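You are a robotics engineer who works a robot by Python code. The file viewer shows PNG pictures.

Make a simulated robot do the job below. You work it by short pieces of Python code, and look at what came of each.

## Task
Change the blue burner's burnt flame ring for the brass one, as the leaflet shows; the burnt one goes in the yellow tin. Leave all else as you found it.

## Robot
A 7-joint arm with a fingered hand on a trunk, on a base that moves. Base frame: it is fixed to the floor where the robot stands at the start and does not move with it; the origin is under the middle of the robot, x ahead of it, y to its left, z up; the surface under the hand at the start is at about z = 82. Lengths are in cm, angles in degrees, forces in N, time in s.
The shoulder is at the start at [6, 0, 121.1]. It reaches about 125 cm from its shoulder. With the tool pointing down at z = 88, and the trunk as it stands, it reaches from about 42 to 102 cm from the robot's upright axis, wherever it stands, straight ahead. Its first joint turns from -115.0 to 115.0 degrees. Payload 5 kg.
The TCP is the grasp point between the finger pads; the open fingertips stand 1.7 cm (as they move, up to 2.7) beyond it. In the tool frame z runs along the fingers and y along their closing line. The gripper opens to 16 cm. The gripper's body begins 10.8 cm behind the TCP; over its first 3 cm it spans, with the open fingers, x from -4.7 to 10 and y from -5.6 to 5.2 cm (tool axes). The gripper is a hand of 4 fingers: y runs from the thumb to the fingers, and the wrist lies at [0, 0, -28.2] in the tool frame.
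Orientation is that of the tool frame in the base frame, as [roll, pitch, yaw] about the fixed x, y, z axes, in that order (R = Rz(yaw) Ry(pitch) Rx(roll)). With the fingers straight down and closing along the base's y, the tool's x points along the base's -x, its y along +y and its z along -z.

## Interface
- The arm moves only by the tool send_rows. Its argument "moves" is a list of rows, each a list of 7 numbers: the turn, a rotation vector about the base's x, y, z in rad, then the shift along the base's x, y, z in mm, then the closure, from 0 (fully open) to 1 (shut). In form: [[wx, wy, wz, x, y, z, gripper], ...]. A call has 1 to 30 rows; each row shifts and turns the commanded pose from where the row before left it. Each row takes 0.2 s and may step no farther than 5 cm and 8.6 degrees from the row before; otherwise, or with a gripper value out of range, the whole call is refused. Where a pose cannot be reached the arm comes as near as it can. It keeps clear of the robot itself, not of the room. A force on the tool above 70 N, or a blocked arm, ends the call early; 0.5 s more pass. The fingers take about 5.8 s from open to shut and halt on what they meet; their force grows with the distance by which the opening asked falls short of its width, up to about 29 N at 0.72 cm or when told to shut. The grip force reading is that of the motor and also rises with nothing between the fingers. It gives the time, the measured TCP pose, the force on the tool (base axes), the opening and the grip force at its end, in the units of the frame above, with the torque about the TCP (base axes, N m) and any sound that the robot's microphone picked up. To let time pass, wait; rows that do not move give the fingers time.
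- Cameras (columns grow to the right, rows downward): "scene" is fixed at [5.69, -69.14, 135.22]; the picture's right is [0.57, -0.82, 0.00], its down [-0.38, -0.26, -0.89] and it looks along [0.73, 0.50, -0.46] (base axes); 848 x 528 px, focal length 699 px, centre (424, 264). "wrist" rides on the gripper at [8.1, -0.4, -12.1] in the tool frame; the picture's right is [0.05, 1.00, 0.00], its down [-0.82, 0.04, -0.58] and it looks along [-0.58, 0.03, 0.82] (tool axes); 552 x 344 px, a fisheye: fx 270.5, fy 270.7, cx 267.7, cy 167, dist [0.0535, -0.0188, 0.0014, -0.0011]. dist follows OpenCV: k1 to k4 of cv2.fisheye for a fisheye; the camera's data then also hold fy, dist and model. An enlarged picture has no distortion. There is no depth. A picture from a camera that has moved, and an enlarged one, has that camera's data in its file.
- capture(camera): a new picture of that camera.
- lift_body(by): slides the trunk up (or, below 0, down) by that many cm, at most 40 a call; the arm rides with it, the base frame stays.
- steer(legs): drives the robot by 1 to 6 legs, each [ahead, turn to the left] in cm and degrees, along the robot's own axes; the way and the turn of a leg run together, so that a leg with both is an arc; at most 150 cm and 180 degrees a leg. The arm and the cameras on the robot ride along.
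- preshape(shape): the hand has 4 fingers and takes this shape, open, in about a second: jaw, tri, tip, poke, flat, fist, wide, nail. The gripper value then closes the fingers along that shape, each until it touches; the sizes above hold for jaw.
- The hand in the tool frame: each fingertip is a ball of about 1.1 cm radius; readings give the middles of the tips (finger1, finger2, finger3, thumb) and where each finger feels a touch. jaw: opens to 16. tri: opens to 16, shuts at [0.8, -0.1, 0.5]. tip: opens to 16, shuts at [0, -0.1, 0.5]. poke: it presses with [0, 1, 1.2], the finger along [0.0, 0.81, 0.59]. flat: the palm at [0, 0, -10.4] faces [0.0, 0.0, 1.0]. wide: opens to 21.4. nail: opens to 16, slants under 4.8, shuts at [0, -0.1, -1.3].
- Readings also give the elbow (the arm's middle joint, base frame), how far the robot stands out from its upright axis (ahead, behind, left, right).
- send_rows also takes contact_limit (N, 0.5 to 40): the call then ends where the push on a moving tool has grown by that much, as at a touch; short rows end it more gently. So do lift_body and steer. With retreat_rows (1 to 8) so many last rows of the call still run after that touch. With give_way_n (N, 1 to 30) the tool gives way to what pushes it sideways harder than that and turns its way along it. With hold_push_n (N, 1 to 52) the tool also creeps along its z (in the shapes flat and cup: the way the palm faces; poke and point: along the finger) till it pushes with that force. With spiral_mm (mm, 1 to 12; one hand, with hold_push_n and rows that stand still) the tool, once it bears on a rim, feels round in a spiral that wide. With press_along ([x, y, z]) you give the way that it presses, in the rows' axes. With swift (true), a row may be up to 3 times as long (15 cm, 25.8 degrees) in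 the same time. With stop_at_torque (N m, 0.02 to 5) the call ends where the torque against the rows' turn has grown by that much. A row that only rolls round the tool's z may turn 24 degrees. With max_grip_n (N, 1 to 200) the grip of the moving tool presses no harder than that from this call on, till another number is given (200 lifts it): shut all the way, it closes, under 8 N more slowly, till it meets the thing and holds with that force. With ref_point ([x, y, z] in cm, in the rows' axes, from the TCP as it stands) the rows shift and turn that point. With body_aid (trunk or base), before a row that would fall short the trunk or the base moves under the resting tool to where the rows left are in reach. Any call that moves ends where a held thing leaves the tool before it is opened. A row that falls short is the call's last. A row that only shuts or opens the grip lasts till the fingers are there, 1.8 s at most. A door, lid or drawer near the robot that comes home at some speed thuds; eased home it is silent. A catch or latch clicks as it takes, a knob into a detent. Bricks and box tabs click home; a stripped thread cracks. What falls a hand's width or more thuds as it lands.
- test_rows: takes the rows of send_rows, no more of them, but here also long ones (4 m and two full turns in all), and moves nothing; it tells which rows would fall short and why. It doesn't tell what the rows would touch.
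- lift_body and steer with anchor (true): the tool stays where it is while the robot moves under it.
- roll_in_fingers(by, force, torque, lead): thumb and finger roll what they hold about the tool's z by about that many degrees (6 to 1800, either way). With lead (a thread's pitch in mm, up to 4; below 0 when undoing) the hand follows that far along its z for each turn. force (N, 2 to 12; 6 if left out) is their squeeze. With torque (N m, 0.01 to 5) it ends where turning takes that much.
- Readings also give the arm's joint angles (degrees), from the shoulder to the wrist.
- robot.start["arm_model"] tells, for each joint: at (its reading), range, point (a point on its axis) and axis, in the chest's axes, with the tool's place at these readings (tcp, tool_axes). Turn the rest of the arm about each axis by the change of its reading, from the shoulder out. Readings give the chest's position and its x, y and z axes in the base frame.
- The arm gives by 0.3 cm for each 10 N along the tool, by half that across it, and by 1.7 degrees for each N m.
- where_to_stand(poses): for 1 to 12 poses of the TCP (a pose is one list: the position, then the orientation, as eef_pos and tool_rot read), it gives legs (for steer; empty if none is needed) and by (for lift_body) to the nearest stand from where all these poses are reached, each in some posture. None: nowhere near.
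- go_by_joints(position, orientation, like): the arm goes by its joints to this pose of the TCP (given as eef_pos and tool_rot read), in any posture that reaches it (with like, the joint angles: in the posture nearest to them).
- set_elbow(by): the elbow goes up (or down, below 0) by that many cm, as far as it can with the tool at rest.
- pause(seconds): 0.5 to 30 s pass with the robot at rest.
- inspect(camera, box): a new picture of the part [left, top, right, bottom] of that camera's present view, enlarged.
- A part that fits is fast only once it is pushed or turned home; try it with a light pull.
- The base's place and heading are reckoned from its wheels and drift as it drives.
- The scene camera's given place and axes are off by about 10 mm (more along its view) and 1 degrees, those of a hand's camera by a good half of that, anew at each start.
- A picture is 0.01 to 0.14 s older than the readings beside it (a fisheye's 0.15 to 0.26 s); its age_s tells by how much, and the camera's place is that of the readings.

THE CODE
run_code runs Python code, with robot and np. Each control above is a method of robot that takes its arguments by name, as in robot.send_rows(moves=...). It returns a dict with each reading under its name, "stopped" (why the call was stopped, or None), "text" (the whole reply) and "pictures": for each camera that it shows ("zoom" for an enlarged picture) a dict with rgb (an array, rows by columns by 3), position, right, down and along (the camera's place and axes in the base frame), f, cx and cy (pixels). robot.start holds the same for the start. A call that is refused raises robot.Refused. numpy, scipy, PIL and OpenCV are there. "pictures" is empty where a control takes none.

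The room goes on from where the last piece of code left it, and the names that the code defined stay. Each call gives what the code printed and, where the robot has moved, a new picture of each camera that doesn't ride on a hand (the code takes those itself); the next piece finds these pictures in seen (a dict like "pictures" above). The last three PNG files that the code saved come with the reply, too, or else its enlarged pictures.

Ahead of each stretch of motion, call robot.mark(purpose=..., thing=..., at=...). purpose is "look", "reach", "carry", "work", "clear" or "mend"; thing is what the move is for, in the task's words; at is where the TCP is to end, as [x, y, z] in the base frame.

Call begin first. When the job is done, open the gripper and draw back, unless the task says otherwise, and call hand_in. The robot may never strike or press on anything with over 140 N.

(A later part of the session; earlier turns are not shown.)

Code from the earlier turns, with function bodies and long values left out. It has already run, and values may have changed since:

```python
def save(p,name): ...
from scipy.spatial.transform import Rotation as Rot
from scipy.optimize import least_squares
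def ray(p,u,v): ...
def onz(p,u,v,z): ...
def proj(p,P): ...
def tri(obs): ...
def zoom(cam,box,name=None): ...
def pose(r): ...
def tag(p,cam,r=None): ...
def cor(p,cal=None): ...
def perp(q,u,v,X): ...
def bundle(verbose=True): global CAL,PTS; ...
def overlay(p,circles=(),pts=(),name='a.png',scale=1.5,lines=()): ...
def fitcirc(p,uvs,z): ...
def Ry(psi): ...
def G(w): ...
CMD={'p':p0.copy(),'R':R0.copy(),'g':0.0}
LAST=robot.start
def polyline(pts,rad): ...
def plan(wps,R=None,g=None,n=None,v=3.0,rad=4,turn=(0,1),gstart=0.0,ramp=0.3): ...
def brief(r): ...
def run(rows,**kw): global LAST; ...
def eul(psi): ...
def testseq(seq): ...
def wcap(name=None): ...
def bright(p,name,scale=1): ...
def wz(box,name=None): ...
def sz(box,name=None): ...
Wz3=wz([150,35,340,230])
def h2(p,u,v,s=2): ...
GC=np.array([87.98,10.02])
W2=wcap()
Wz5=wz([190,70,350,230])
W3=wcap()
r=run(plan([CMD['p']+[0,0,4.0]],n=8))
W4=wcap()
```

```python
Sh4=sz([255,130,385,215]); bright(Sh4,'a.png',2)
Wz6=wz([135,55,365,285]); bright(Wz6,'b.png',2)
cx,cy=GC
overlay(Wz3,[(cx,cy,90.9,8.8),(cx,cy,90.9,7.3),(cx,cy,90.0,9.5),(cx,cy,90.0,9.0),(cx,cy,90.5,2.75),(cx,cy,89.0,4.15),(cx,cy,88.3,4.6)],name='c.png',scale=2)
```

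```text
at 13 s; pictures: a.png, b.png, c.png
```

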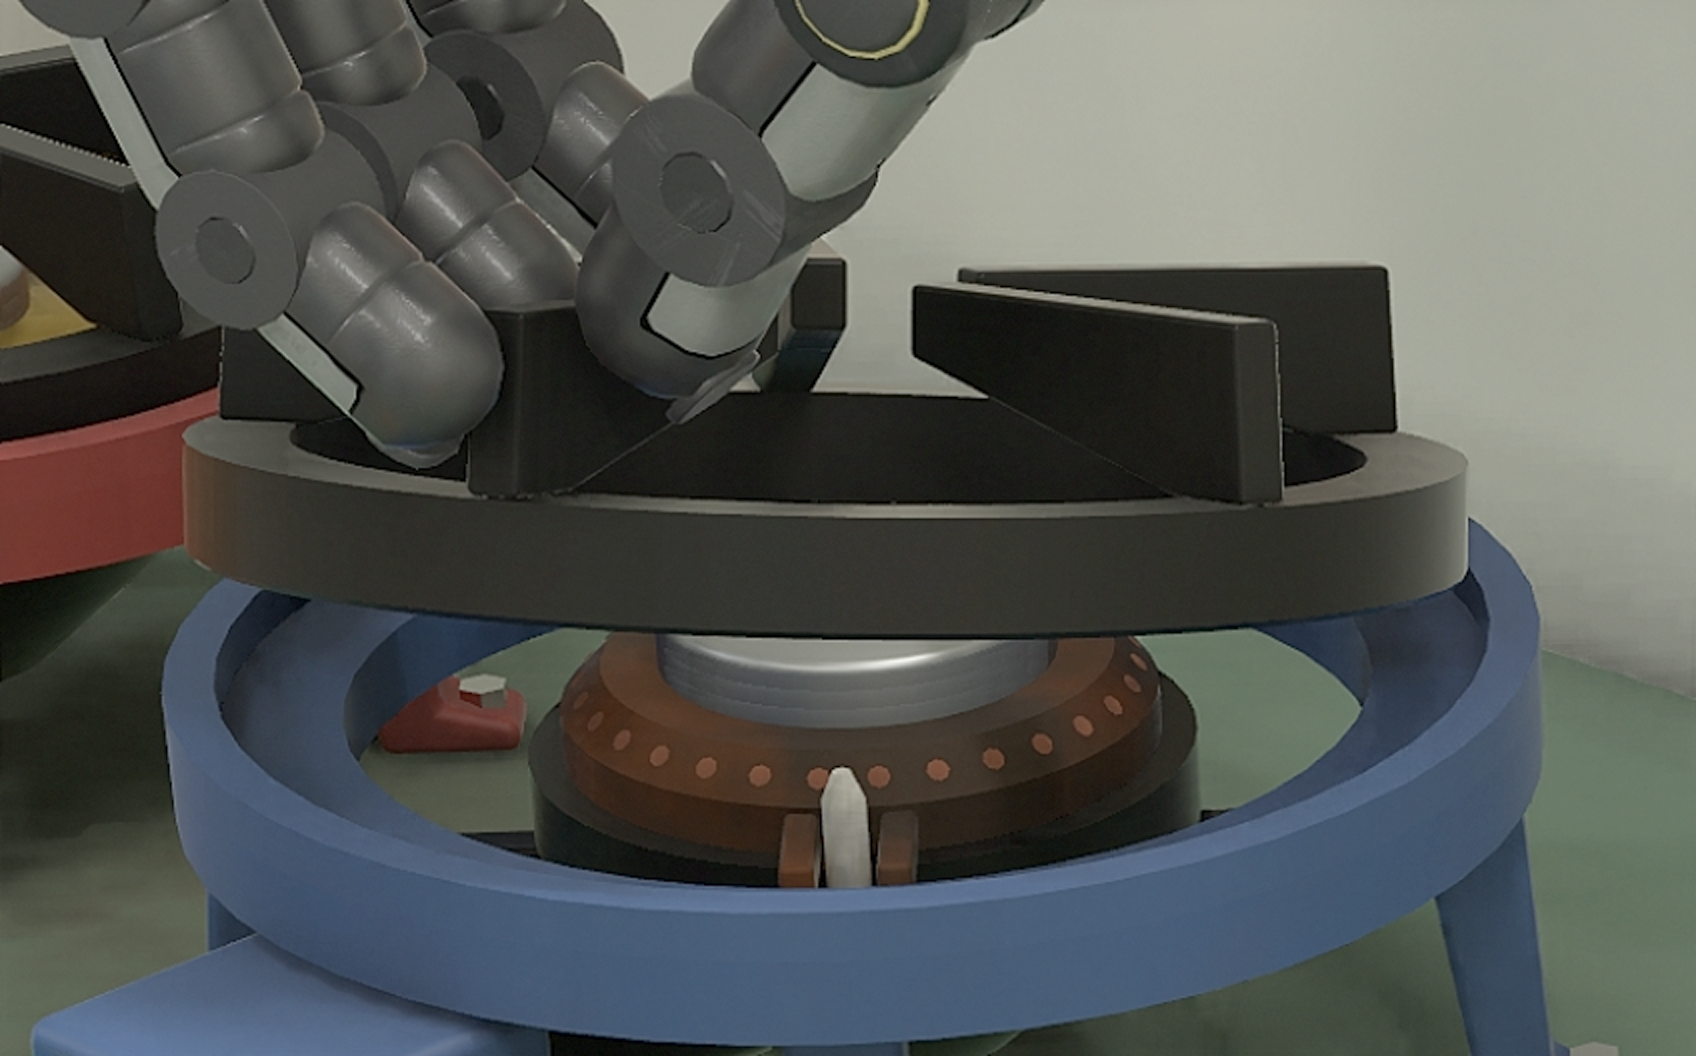

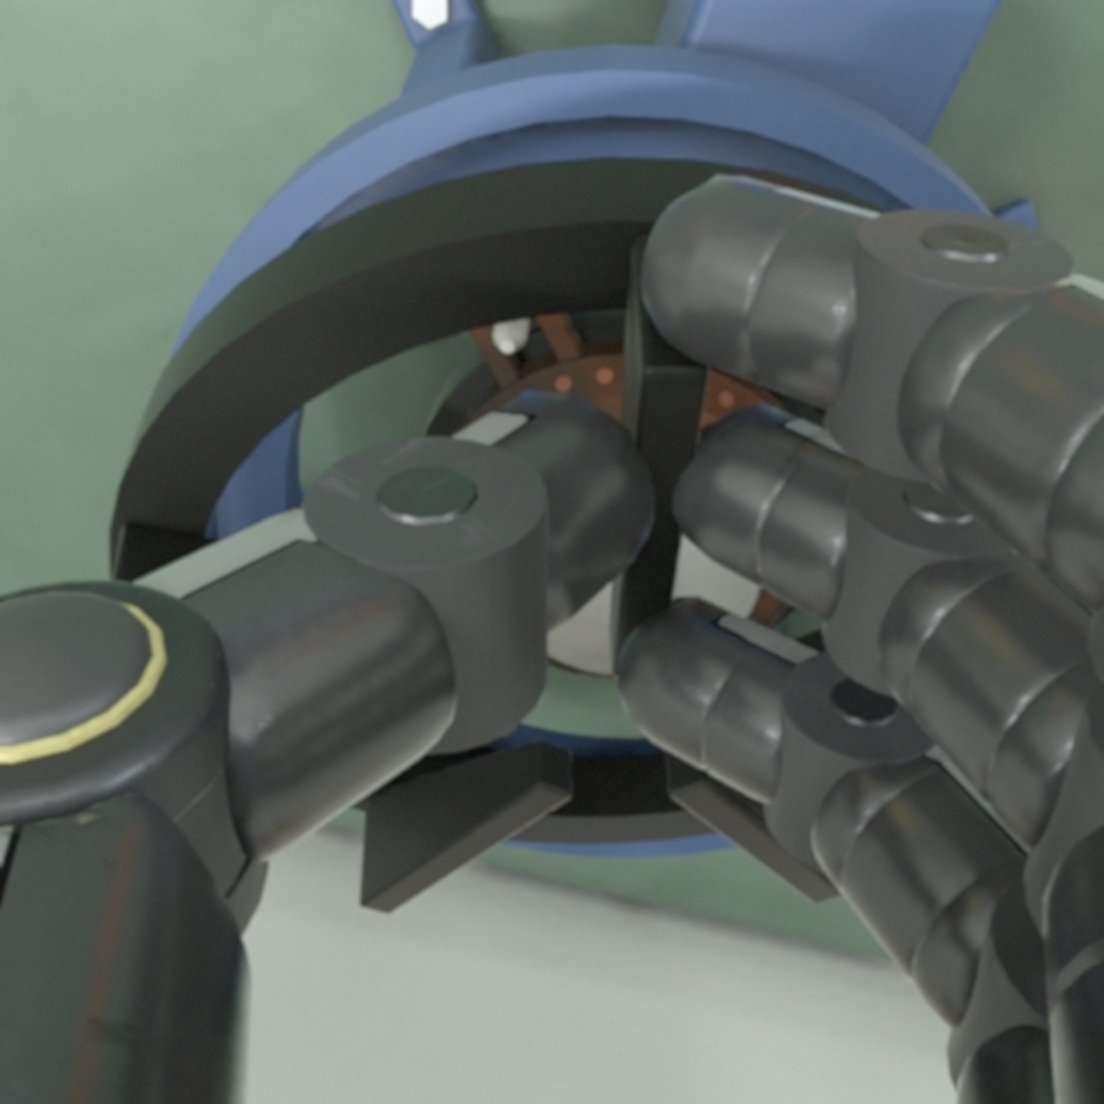

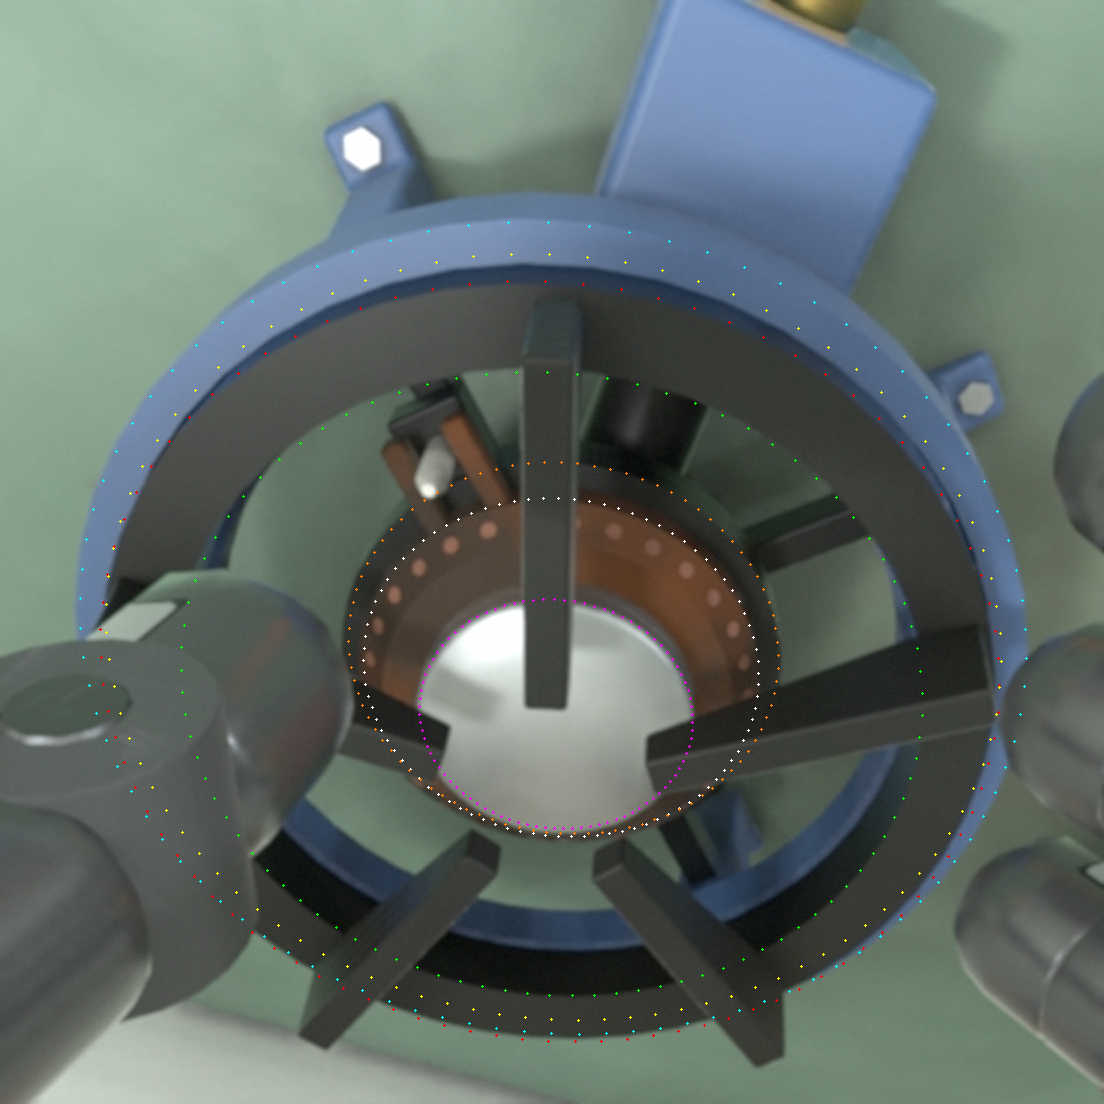

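```python
ANG={'A':-167.25,'B':120.75,'C':48.75,'D':-23.25,'E':-95.25}
def gm(k):
    a=np.radians(ANG[k[0]]); r_=2.03 if k.endswith('in') else 8.3
    return np.array([r_*np.cos(a),r_*np.sin(a),-2.3 if k.endswith('bot') else 0])
def fitgrate(obs,x0):
    def f(x):
        R=Rot.from_rotvec(x[3:]).as_matrix()
        return np.concatenate([perp(cor(p),u,v,x[:3]+R@gm(k)) for k,(p,u,v) in obs])
    s=least_squares(f,np.r_[x0,0,0,0.001]); print('centre',s.x[:3],'rot',np.degrees(s.x[3:]),'res',np.linalg.norm(s.fun.reshape(-1,3),axis=1)); return s.x
x=fitgrate([('Eout',h2(Sh4,1256,321)),('Ein',h2(Sh4,930,286)),('Din',h2(Sh4,968,269)),('Dout',h2(Sh4,1378,264)),('Cin',h2(Sh4,820,259)),('Ebot',h2(Sh4,1262,502)),('Abot',h2(Sh4,494,496)),
 ('Dout',h2(Wz6,375,908)),('Din',h2(Wz6,556,791)),('Cin',h2(Wz6,686,790)),('Cout',h2(Wz6,829,897)),('Aout',h2(Wz6,675,371))],[88,10,95])
Rg=Rot.from_rotvec(x[3:]).as_matrix()
for a in range(-60,100,15):
    X=x[:3]+Rg@np.array([8.75*np.cos(np.radians(a)),8.75*np.sin(np.radians(a)),-3.9]); print(a,X,np.linalg.norm(X[:2]-GC))
cx,cy=GC
overlay(Sh4,[(cx,cy,90.0,9.5),(cx,cy,90.0,8.85),(cx,cy,89.3,7.1),(cx,cy,90.55,2.75),(cx,cy,89.65,2.75),(cx,cy,89.0,4.15),(cx,cy,88.3,4.6)],name='c.png',scale=2)
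```

```text
centre [88.17 10.16 95.23] rot [-7.   12.65 -0.97] res [0.04 0.05 0.03 0.04 0.   0.12 0.11 0.04 0.04 0.06 0.05 0.  ]
-60 [91.55  2.04 91.43] 8.742110989849762
-45 [93.33  3.37 90.87] 8.535255610384201
-30 [94.69  5.12 90.34] 8.30641651905729
-15 [95.55  7.19 89.89] 8.081014185966312
0 [95.85  9.43 89.55] 7.890532092432874
15 [95.57 11.69 89.34] 7.766212359839949
30 [94.72 13.81 89.27] 7.730926040471437
45 [93.37 15.65 89.35] 7.79208352764935
60 [91.61 17.08 89.57] 7.939082450297337
75 [89.55 18.01 89.92] 8.146734412413963
90 [87.34 18.38 90.38] 8.382732708753018
at 13 s; pictures: c.png
```

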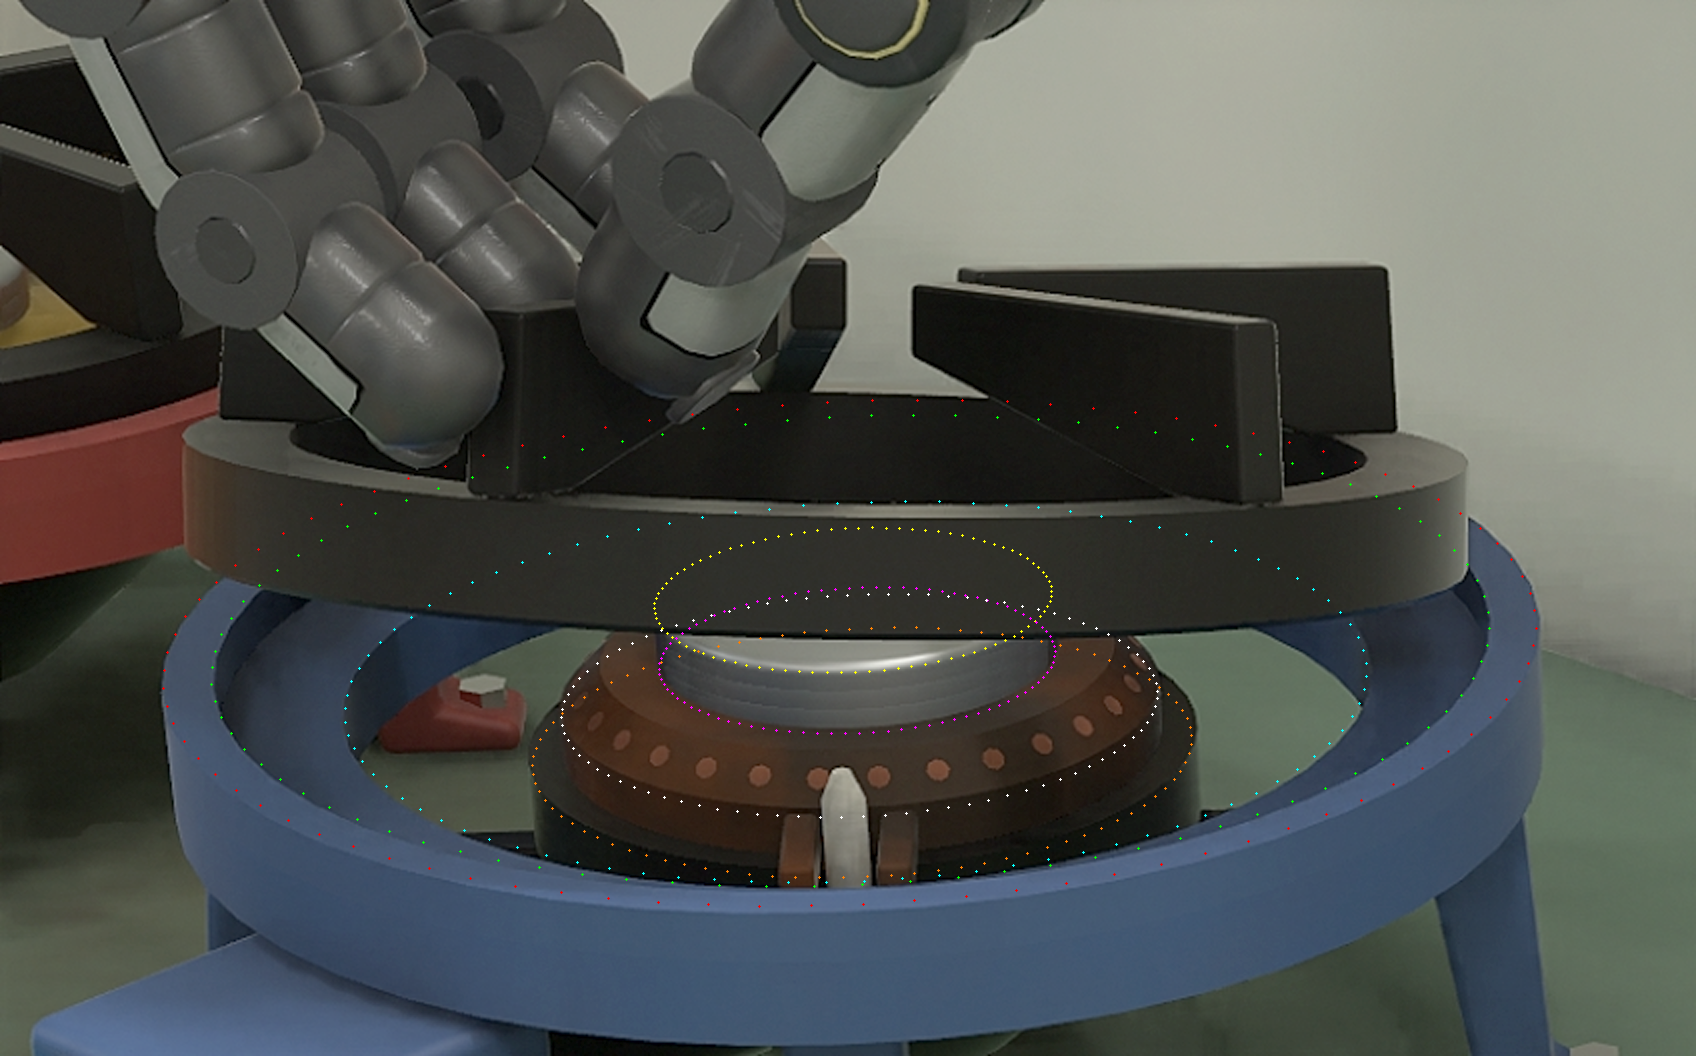

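```python
pm,Rm=pose(LAST)
d=np.array([0.875,0.484,0]); far_g=8.75*d+[0,0,-3.9]
far0=x[:3]+Rg@far_g; far1=np.r_[GC,93.2]+far_g
hand_g=Rg.T@(pm-x[:3])
n=12; ss=(1-np.cos(np.pi*np.arange(n+1)/n))/2
Ps=[];Rs=[]
for s in ss:
    Rs_=Rot.from_rotvec(x[3:]*(1-s)).as_matrix(); k=min(1,s/0.75)
    far=far0+(far1+d*(0.05-0.7*np.tan(np.radians(14.5*(1-s))))-far0)*k
    Ps.append(far+Rs_@(hand_g-far_g))
rows=[[*map(float,-x[3:]*(ss[i+1]-ss[i])),*map(float,10*(Ps[i+1]-Ps[i])),1.0] for i in range(n)]
print(Ps[0],Ps[-1]); print(robot.test_rows(moves=rows)['text'])
robot.mark(purpose='mend',thing="blue burner's pan support",at=Ps[-1].tolist())
r=run(rows,contact_limit=15)
W5=wcap(); bright(W5,'a.png',2)
Sh5=sz([250,130,390,220],'c.png')
```

```text
[82.42  8.78 97.19] [82.03  8.42 93.67]
every row is in reach
fingertips at the last pose, as now bent (base frame): [[79.1, 8.7, 92.4], [81.8, 10.0, 93.0], [84.8, 10.0, 93.9], [82.4, 7.5, 93.2]]
clock: 16.1 | eef_pos: [82.07, 8.43, 93.75] | tool_rot: [176.0, 14.0, -166.6] | ft_force: [-0.2, 0.0, -6.2] | torque: [0.1, -0.07, 0.0] | width: 0.11 | grasp_force: 29.1 | shape: jaw | fingertips: [[3.01, 0.86, 0.52], [0.03, 1.38, 0.66], [-2.98, 0.76, 0.59], [0.02, -0.97, 0.25]] | touch: [[2.39, 0.72, 1.18], [-0.01, 0.75, 0.6], [-2.6, 0.55, 1.47], [-0.01, -0.15, 0.58]] | joint angles: [13.7, 46.7, 25.1, 97.2, -24.9, 27.8, -80.9] | joints allow a turn about the tool's z of: [320.0, -120.0] | chest position: [0.04, -0.02, 121.17]
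  stopped: None  cmd [82.05  8.32 93.5 ]
at 16 s; pictures: scene, a.png, c.png
```

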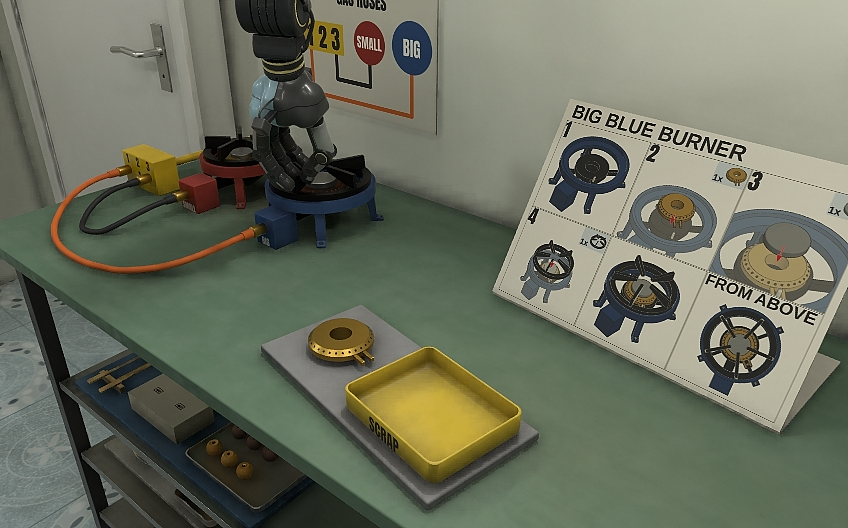

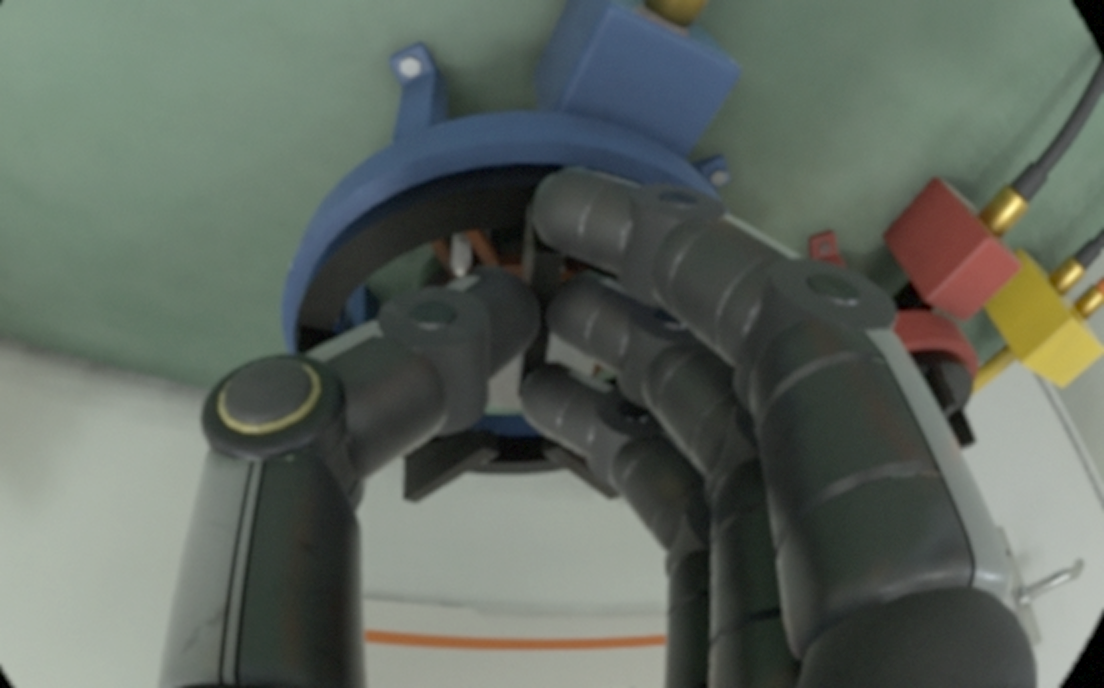

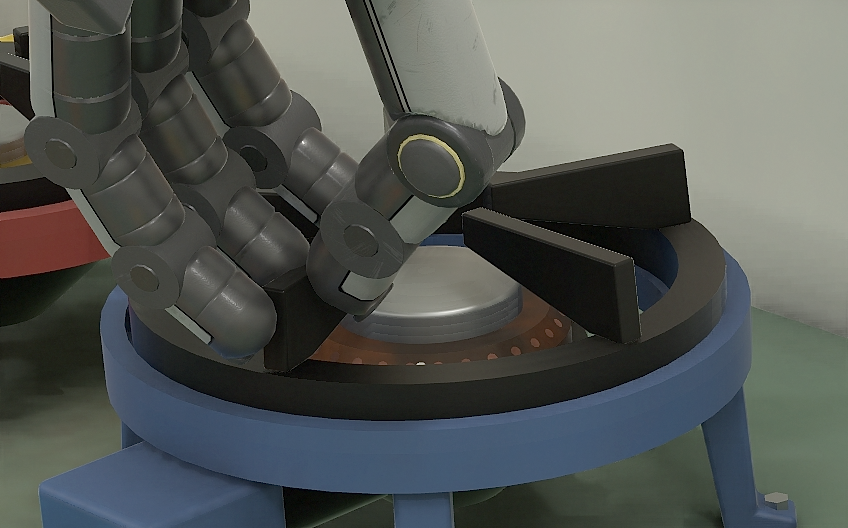

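```python
r=run([[0,0,0,-.2,.3,-1.5,1.0],[0,0,0,-.2,.3,-1.5,1.0],[0,0,0,0,0,0,G(2.0)]])
psiB=30.75; vB=np.array([-np.sin(np.radians(psiB)),np.cos(np.radians(psiB))])
gp=np.r_[GC+3.35*vB,92.9]
robot.mark(purpose='mend',thing="blue burner's pan support",at=gp.tolist())
r=run(plan([CMD['p']+[0,0,4.0],[gp[0]-.07,gp[1]-.1,98.0]],Ry(psiB),G(9),n=12,turn=(0.2,1),rad=2))
r=robot.preshape(shape='tip'); LAST=r; CMD['g']=0; brief(r)
```

```text
clock: 18.6 | eef_pos: [81.9, 8.49, 93.23] | tool_rot: [176.1, 13.7, -166.6] | ft_force: [0.1, 0.3, 0.3] | torque: [-0.01, -0.02, -0.01] | width: 2.07 | grasp_force: 0.0 | shape: jaw | fingertips: [[2.96, 2.09, 0.56], [0.02, 2.11, 0.59], [-3.03, 2.14, 0.63], [0.06, -2.37, 0.4]] | joint angles: [13.4, 47.1, 24.8, 97.0, -25.0, 27.8, -80.7] | joints allow a turn about the tool's z of: [320.0, -120.0] | chest position: [0.01, -0.04, 121.17]
  stopped: None  cmd [82.01  8.38 93.2 ]
clock: 22.5 | eef_pos: [86.14, 13.03, 98.03] | tool_rot: [180.0, -0.3, -149.2] | ft_force: [-0.2, -0.2, 0.8] | torque: [0.02, -0.01, 0.02] | width: 8.88 | grasp_force: 0.1 | shape: jaw | fingertips: [[2.99, 5.47, 0.64], [-0.02, 5.54, 0.55], [-2.93, 5.52, 0.65], [0.01, -5.65, 0.37]] | joint angles: [7.1, 54.0, 28.6, 74.9, -27.2, 58.2, -94.8] | joints allow a turn about the tool's z of: [310.0, -90.0] | chest position: [0.02, -0.06, 121.17]
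  stopped: None  cmd [86.2 12.8 98. ]
clock: 23.4 | eef_pos: [86.15, 13.07, 98.08] | tool_rot: [-179.9, -0.2, -149.2] | ft_force: [0.8, -0.8, 0.1] | torque: [-0.01, -0.01, 0.04] | width: 15.89 | grasp_force: 0.0 | shape: tip | fingertips: [[3.06, 12.14, -1.24], [0.03, 9.01, 0.59], [-3.01, 12.27, -1.25], [-0.09, -8.8, 0.58]] | joint angles: [7.1, 53.9, 28.6, 75.0, -27.2, 58.0, -94.7] | chest position: [0.02, -0.04, 121.17]
at 23 s; pictures: scene
```

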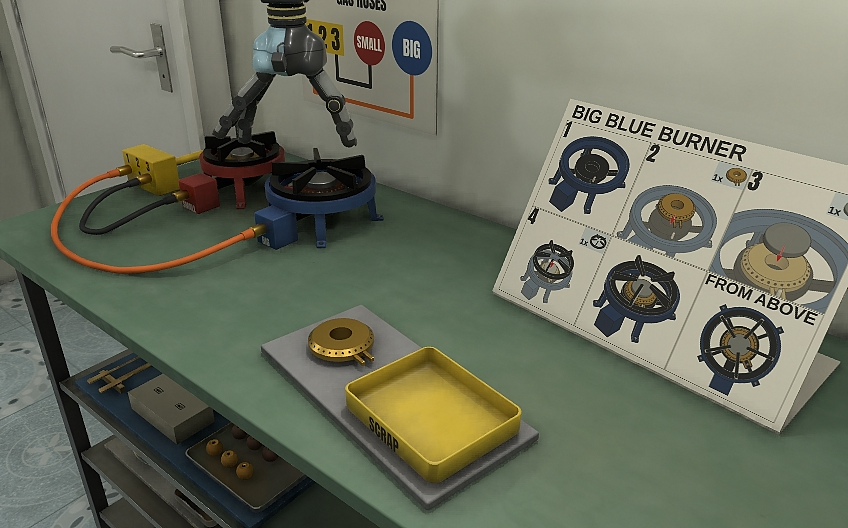

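```python
W6=wcap(); bright(W6,'a.png',2)
Wz7=wz([110,0,340,210]); overlay(Wz7,[(cx,cy,90.9,8.75),(cx,cy,90.0,9.5)],pts=[PTS[k] for k in PTS if k[0] in 'ABCDEi'],name='b.png',scale=2)
Sh6=sz([200,110,390,230]); overlay(Sh6,[(cx,cy,90.9,8.75)],pts=[PTS[k] for k in PTS if k[0] in 'ABCDEi'],name='c.png',scale=2)
```

```text
at 23 s; pictures: a.png, b.png, c.png
```

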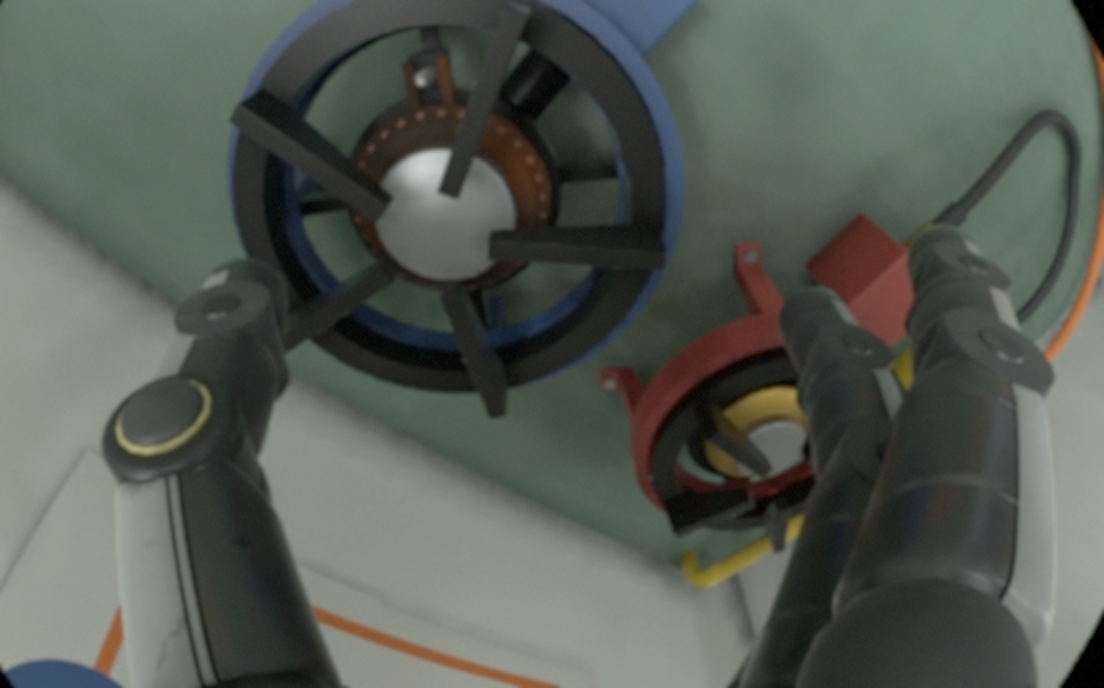

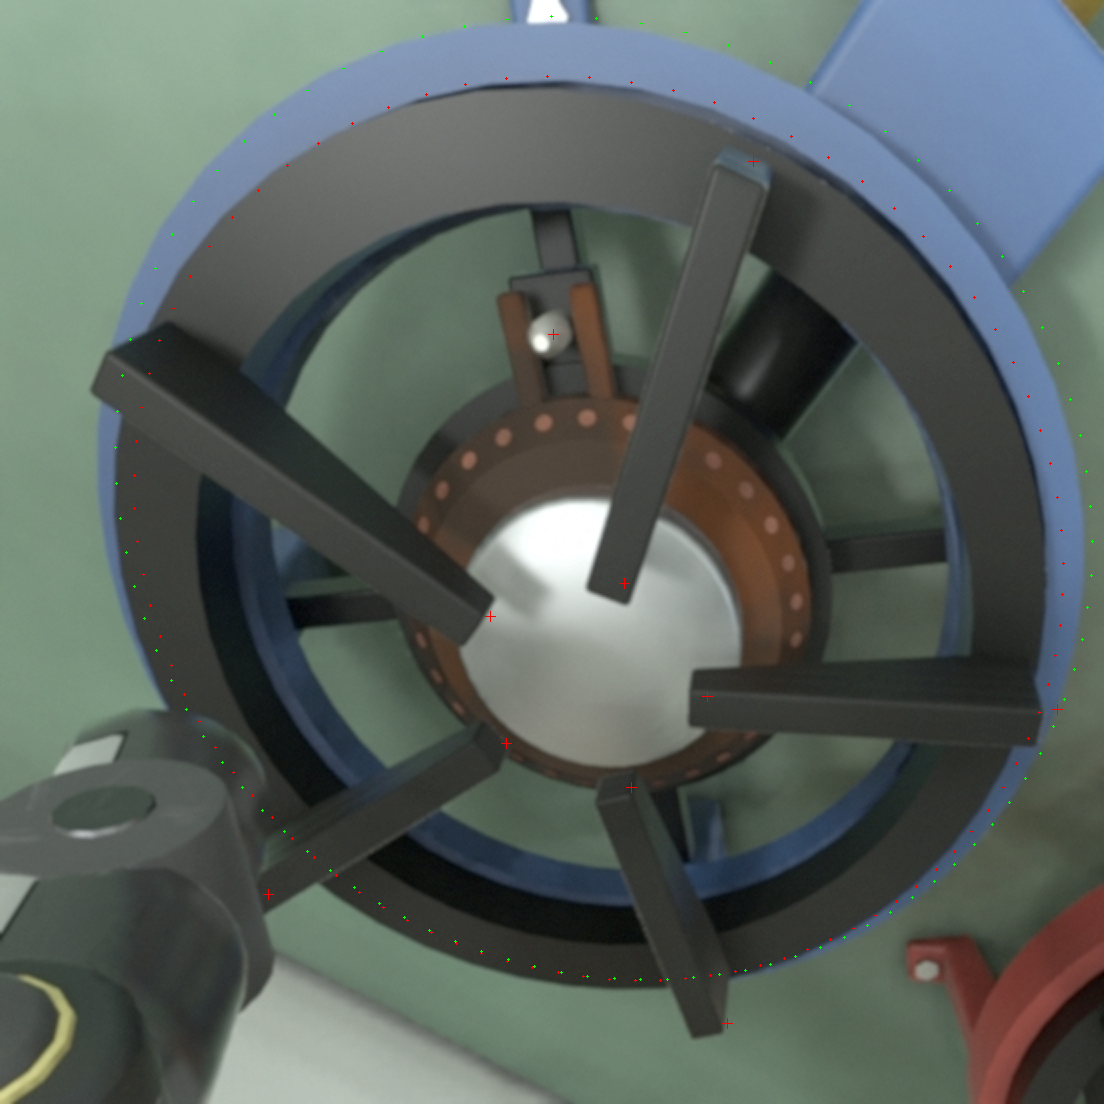

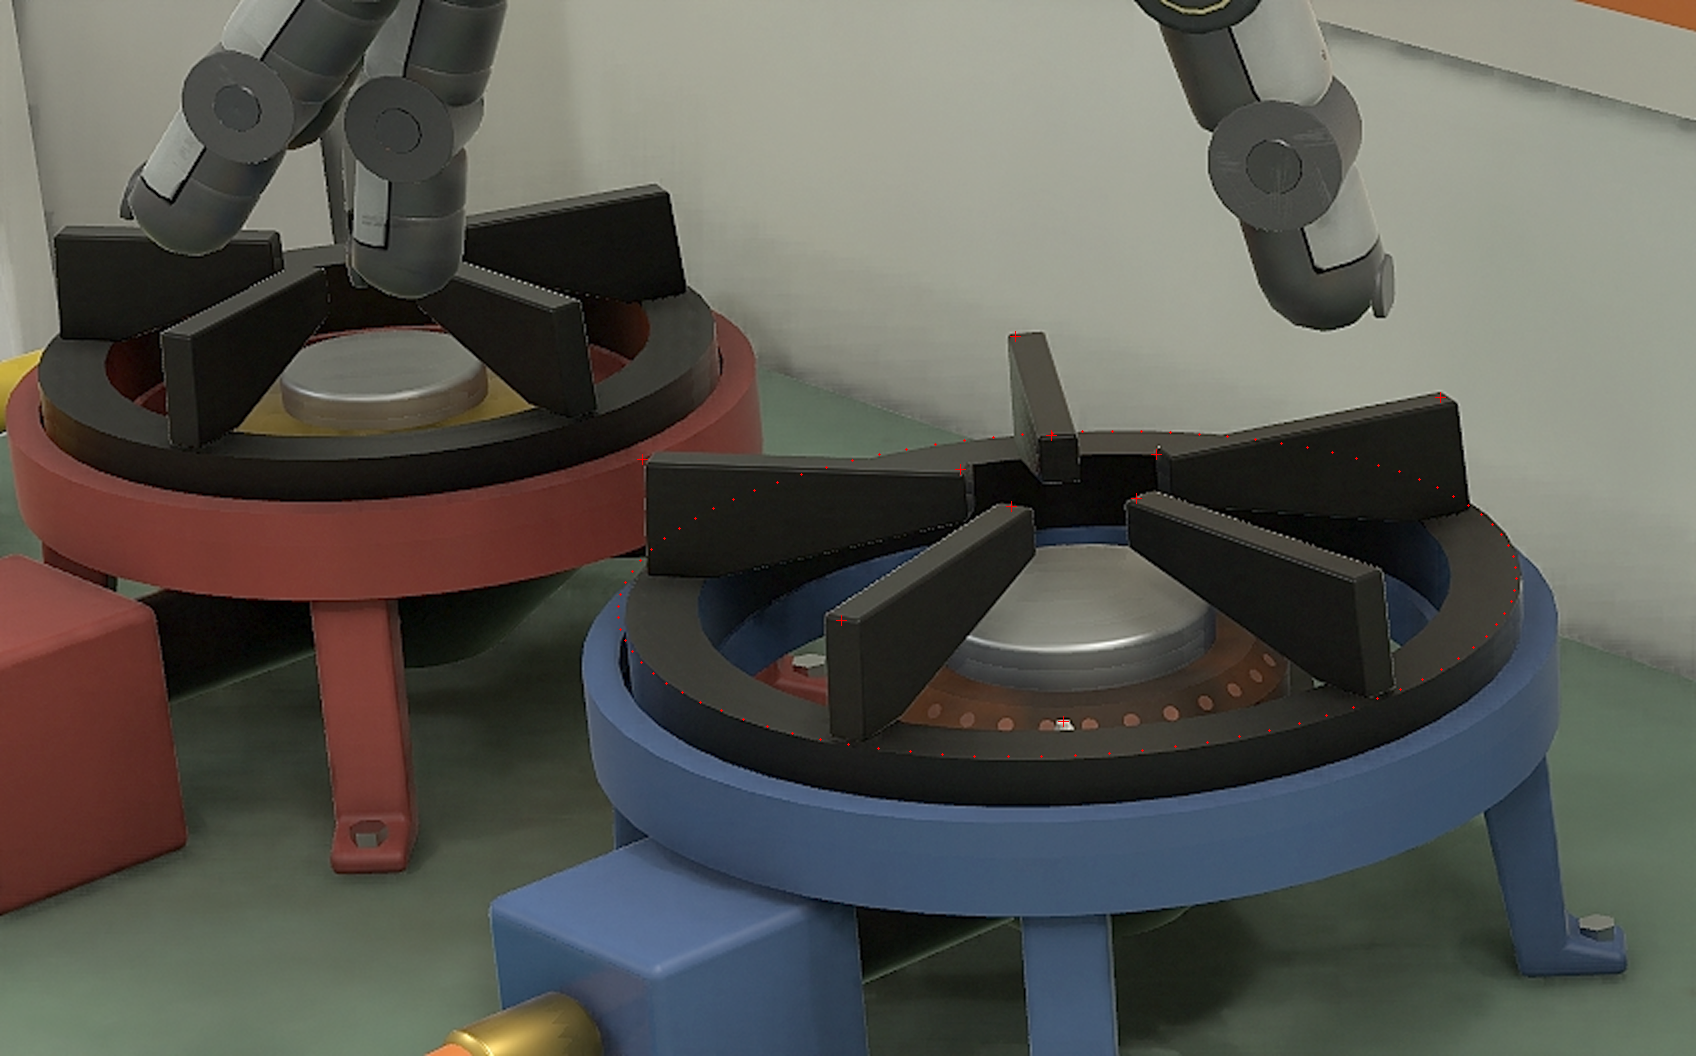

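```python
def fitgrate4(obs,x0):
    def f(x):
        R=Rot.from_euler('z',x[3],degrees=True).as_matrix()
        return np.concatenate([perp(cor(p),u,v,x[:3]+R@gm(k)) for k,(p,u,v) in obs])
    s=least_squares(f,np.r_[x0,0]); print('centre',s.x[:3],'yaw',s.x[3],'res',np.linalg.norm(s.fun.reshape(-1,3),axis=1)); return s.x
xg=fitgrate4([('Ain',h2(Wz7,608,596)),('Aout',h2(Wz7,741,177)),('Bin',h2(Wz7,691,707)),('Bout',h2(Wz7,1040,725)),('Cin',h2(Wz7,615,800)),('Cout',h2(Wz7,708,1036)),('Din',h2(Wz7,492,755)),('Ein',h2(Wz7,474,629)),('Eout',h2(Wz7,101,372))],[88,10,93.2])
print(onz(cor(Wz7),*h2(Wz7,541,342)[1:],90.14))
print('red bolt',tri([(cor(Wz7),*h2(Wz7,927,970)[1:]),(cor(Sh6),*h2(Sh6,808,660)[1:])]), onz(cor(Sh6),*h2(Sh6,368,827)[1:],83.13))
for zz in (91.5,92,92.5): print(onz(cor(Sh6),*h2(Sh6,385,252)[1:],zz))
```

```text
centre [88.25  9.87 93.4 ] yaw -0.7347558049970496 res [0.01 0.02 0.01 0.05 0.06 0.04 0.07 0.03 0.02]
[84.19  6.51 90.14]
red bolt (array([95.73, 25.32, 83.15]), [array([ 2.1, -0.3]), array([3.1, 0. ])]) [83.49 26.38 83.13]
[93.06 34.88 91.5 ]
[92.04 33.69 92.  ]
[91.03 32.51 92.5 ]
at 23 s; pictures: none, as the robot has not moved
```

```python
psiB=30.0; vB=np.array([-np.sin(np.radians(psiB)),np.cos(np.radians(psiB))]); uB=np.array([vB[1],-vB[0]])
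gp=np.r_[xg[:2]+3.3*vB,92.98]
off=np.array([-0.03,0.22,0.03])
robot.mark(purpose='reach',thing="blue burner's pan support",at=gp.tolist())
r=run(plan([gp-off+[0,0,2.5],gp-off],Ry(psiB),G(11.9),n=9,rad=1),contact_limit=6)
W7=wcap(); bright(W7,'a.png',2)
Wz8=wz([100,20,420,300]); bright(Wz8,'b.png',2)
Sh7=sz([220,120,390,225],'c.png')
```

```text
clock: 27.2 | eef_pos: [86.69, 12.58, 93.0] | tool_rot: [179.9, -0.3, -149.8] | ft_force: [-0.7, 0.5, -0.9] | torque: [-0.01, -0.01, 0.03] | width: 11.72 | grasp_force: 0.0 | shape: tip | fingertips: [[3.0, 12.53, -1.47], [0.02, 7.04, 0.58], [-3.0, 12.13, -1.22], [0.03, -7.23, 0.38]] | joint angles: [6.5, 57.5, 27.2, 74.4, -28.2, 54.9, -94.1] | joints allow a turn about the tool's z of: [310.0, -90.0] | chest position: [0.03, -0.04, 121.17]
  stopped: None  cmd [86.63 12.51 92.95]
at 27 s; pictures: scene, a.png, b.png, c.png
```

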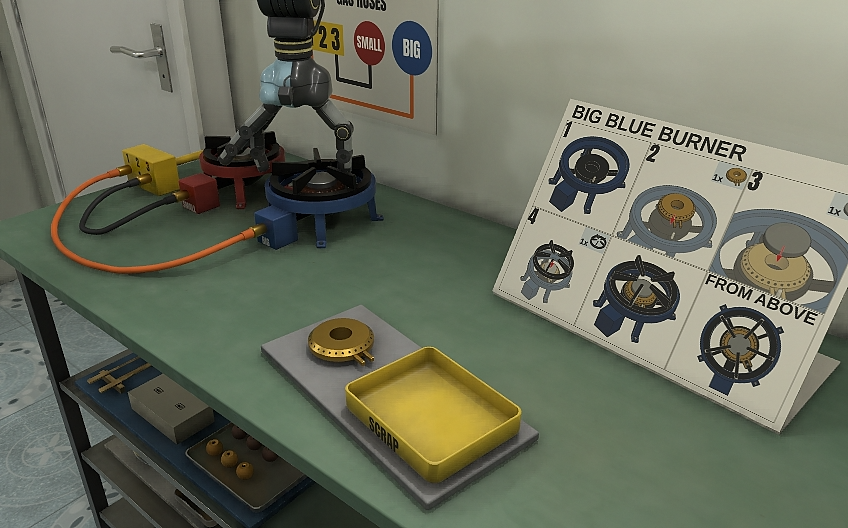

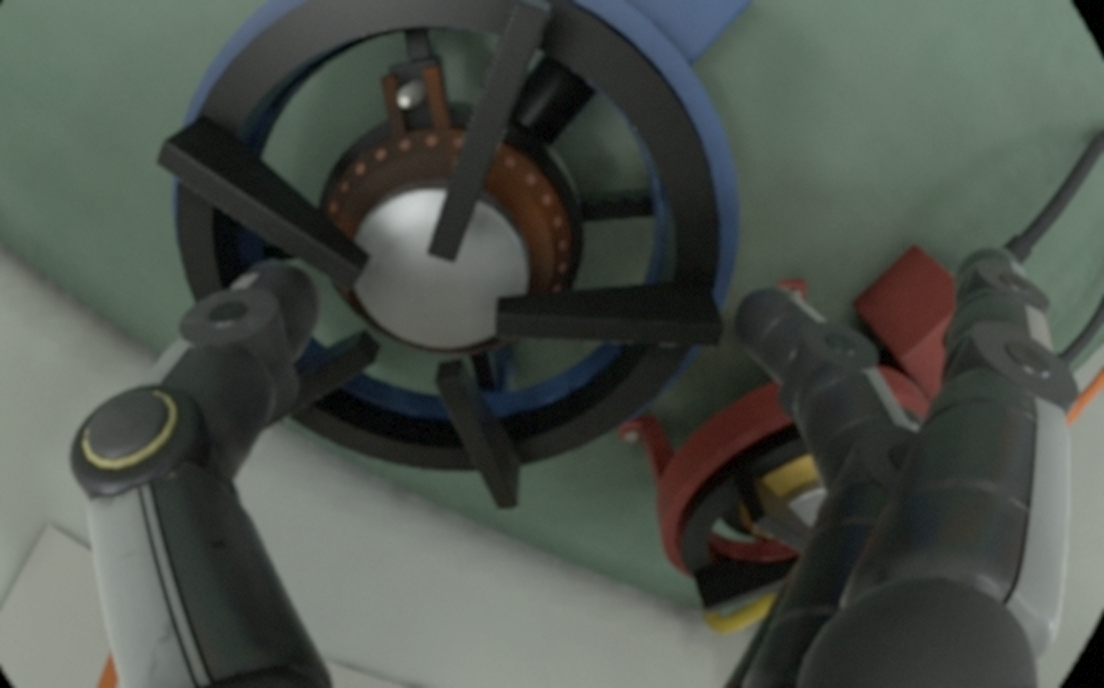

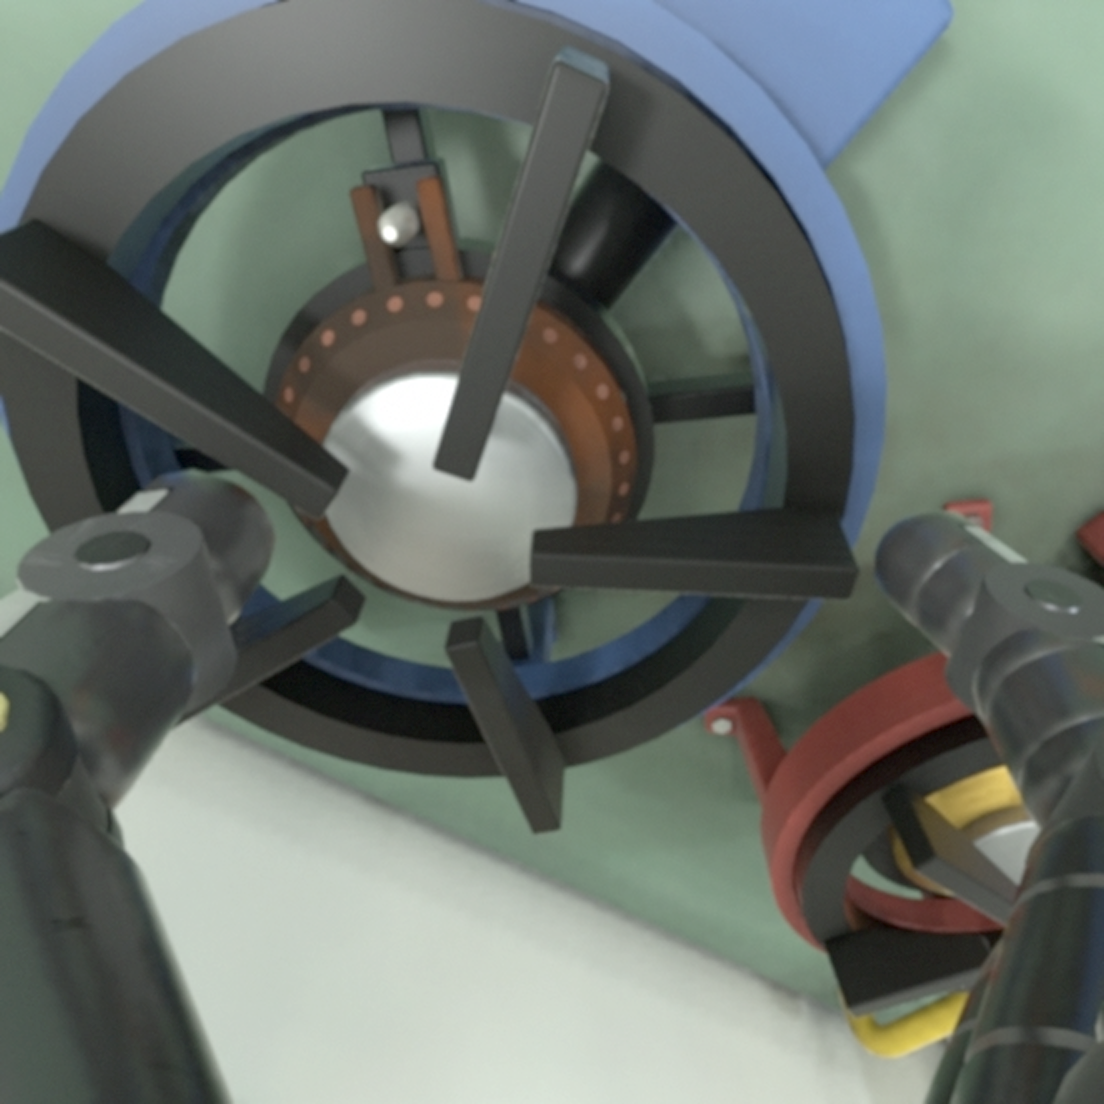

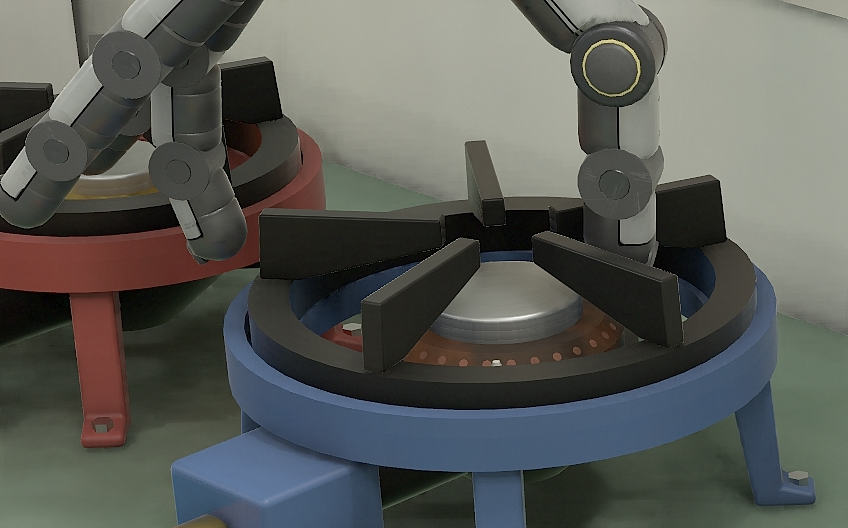

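```python
xg=fitgrate4([('Ain',h2(Wz8,453,474)),('Aout',h2(Wz8,582,72)),('Bin',h2(Wz8,533,568)),('Bout',h2(Wz8,853,582)),('Cin',h2(Wz8,462,648)),('Cout',h2(Wz8,547,830)),('Din',h2(Wz8,359,610)),('Ein',h2(Wz8,329,503))],[88,10,93.2])
pm,Rm=pose(LAST); Rz=Rot.from_euler('z',xg[3],degrees=True).as_matrix()
print('centre in tool',Rm.T@(xg[:3]-pm),'Bout',Rm.T@(xg[:3]+Rz@gm('Bout')-pm))
```

```text
centre [88.16  9.93 93.11] yaw -0.7112771176550067 res [0.04 0.05 0.01 0.04 0.1  0.06 0.21 0.05]
centre in tool [ 0.06 -3.03 -0.12] Bout [ 0.04  5.27 -0.1 ]
at 27 s; pictures: none, as the robot has not moved
```

```python
dv=np.r_[vB*3.5,-1.5]
r=run([[0,0,0,*(dv/2),G(11.0)],[0,0,0,*(dv/2),G(11.0)],[0,0,0,0,0,0,1.0],[0,0,0,0,0,0,1.0]])
Wg1=wz([100,20,420,300]); bright(Wg1,'b.png',2)
GRIP_G={'p':CMD['p'].copy(),'R':CMD['R'].copy(),'meas':pose(LAST)}
```

```text
clock: 29.5 | eef_pos: [86.56, 13.08, 92.78] | tool_rot: [179.9, -0.2, -149.4] | ft_force: [0.9, 2.9, 0.3] | mean force: [0.82, 2.75, -0.38] | torque: [0.08, 0.07, 0.14] | width: 9.14 | grasp_force: 29.0 | shape: tip | fingertips: [[3.1, 10.74, -0.12], [-0.07, 5.75, 0.62], [-2.98, 10.67, -0.06], [0.03, -5.8, 0.42]] | touch: [-, [0.02, 4.98, 0.67], -, [-0.02, -5.29, 0.35]] | joint angles: [6.4, 57.6, 27.3, 74.5, -28.2, 54.8, -94.2] | joints allow a turn about the tool's z of: [310.0, -90.0] | chest position: [0.03, -0.02, 121.17]
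  stopped: None  cmd [86.46 12.81 92.8 ]
at 29 s; pictures: scene, b.png
```

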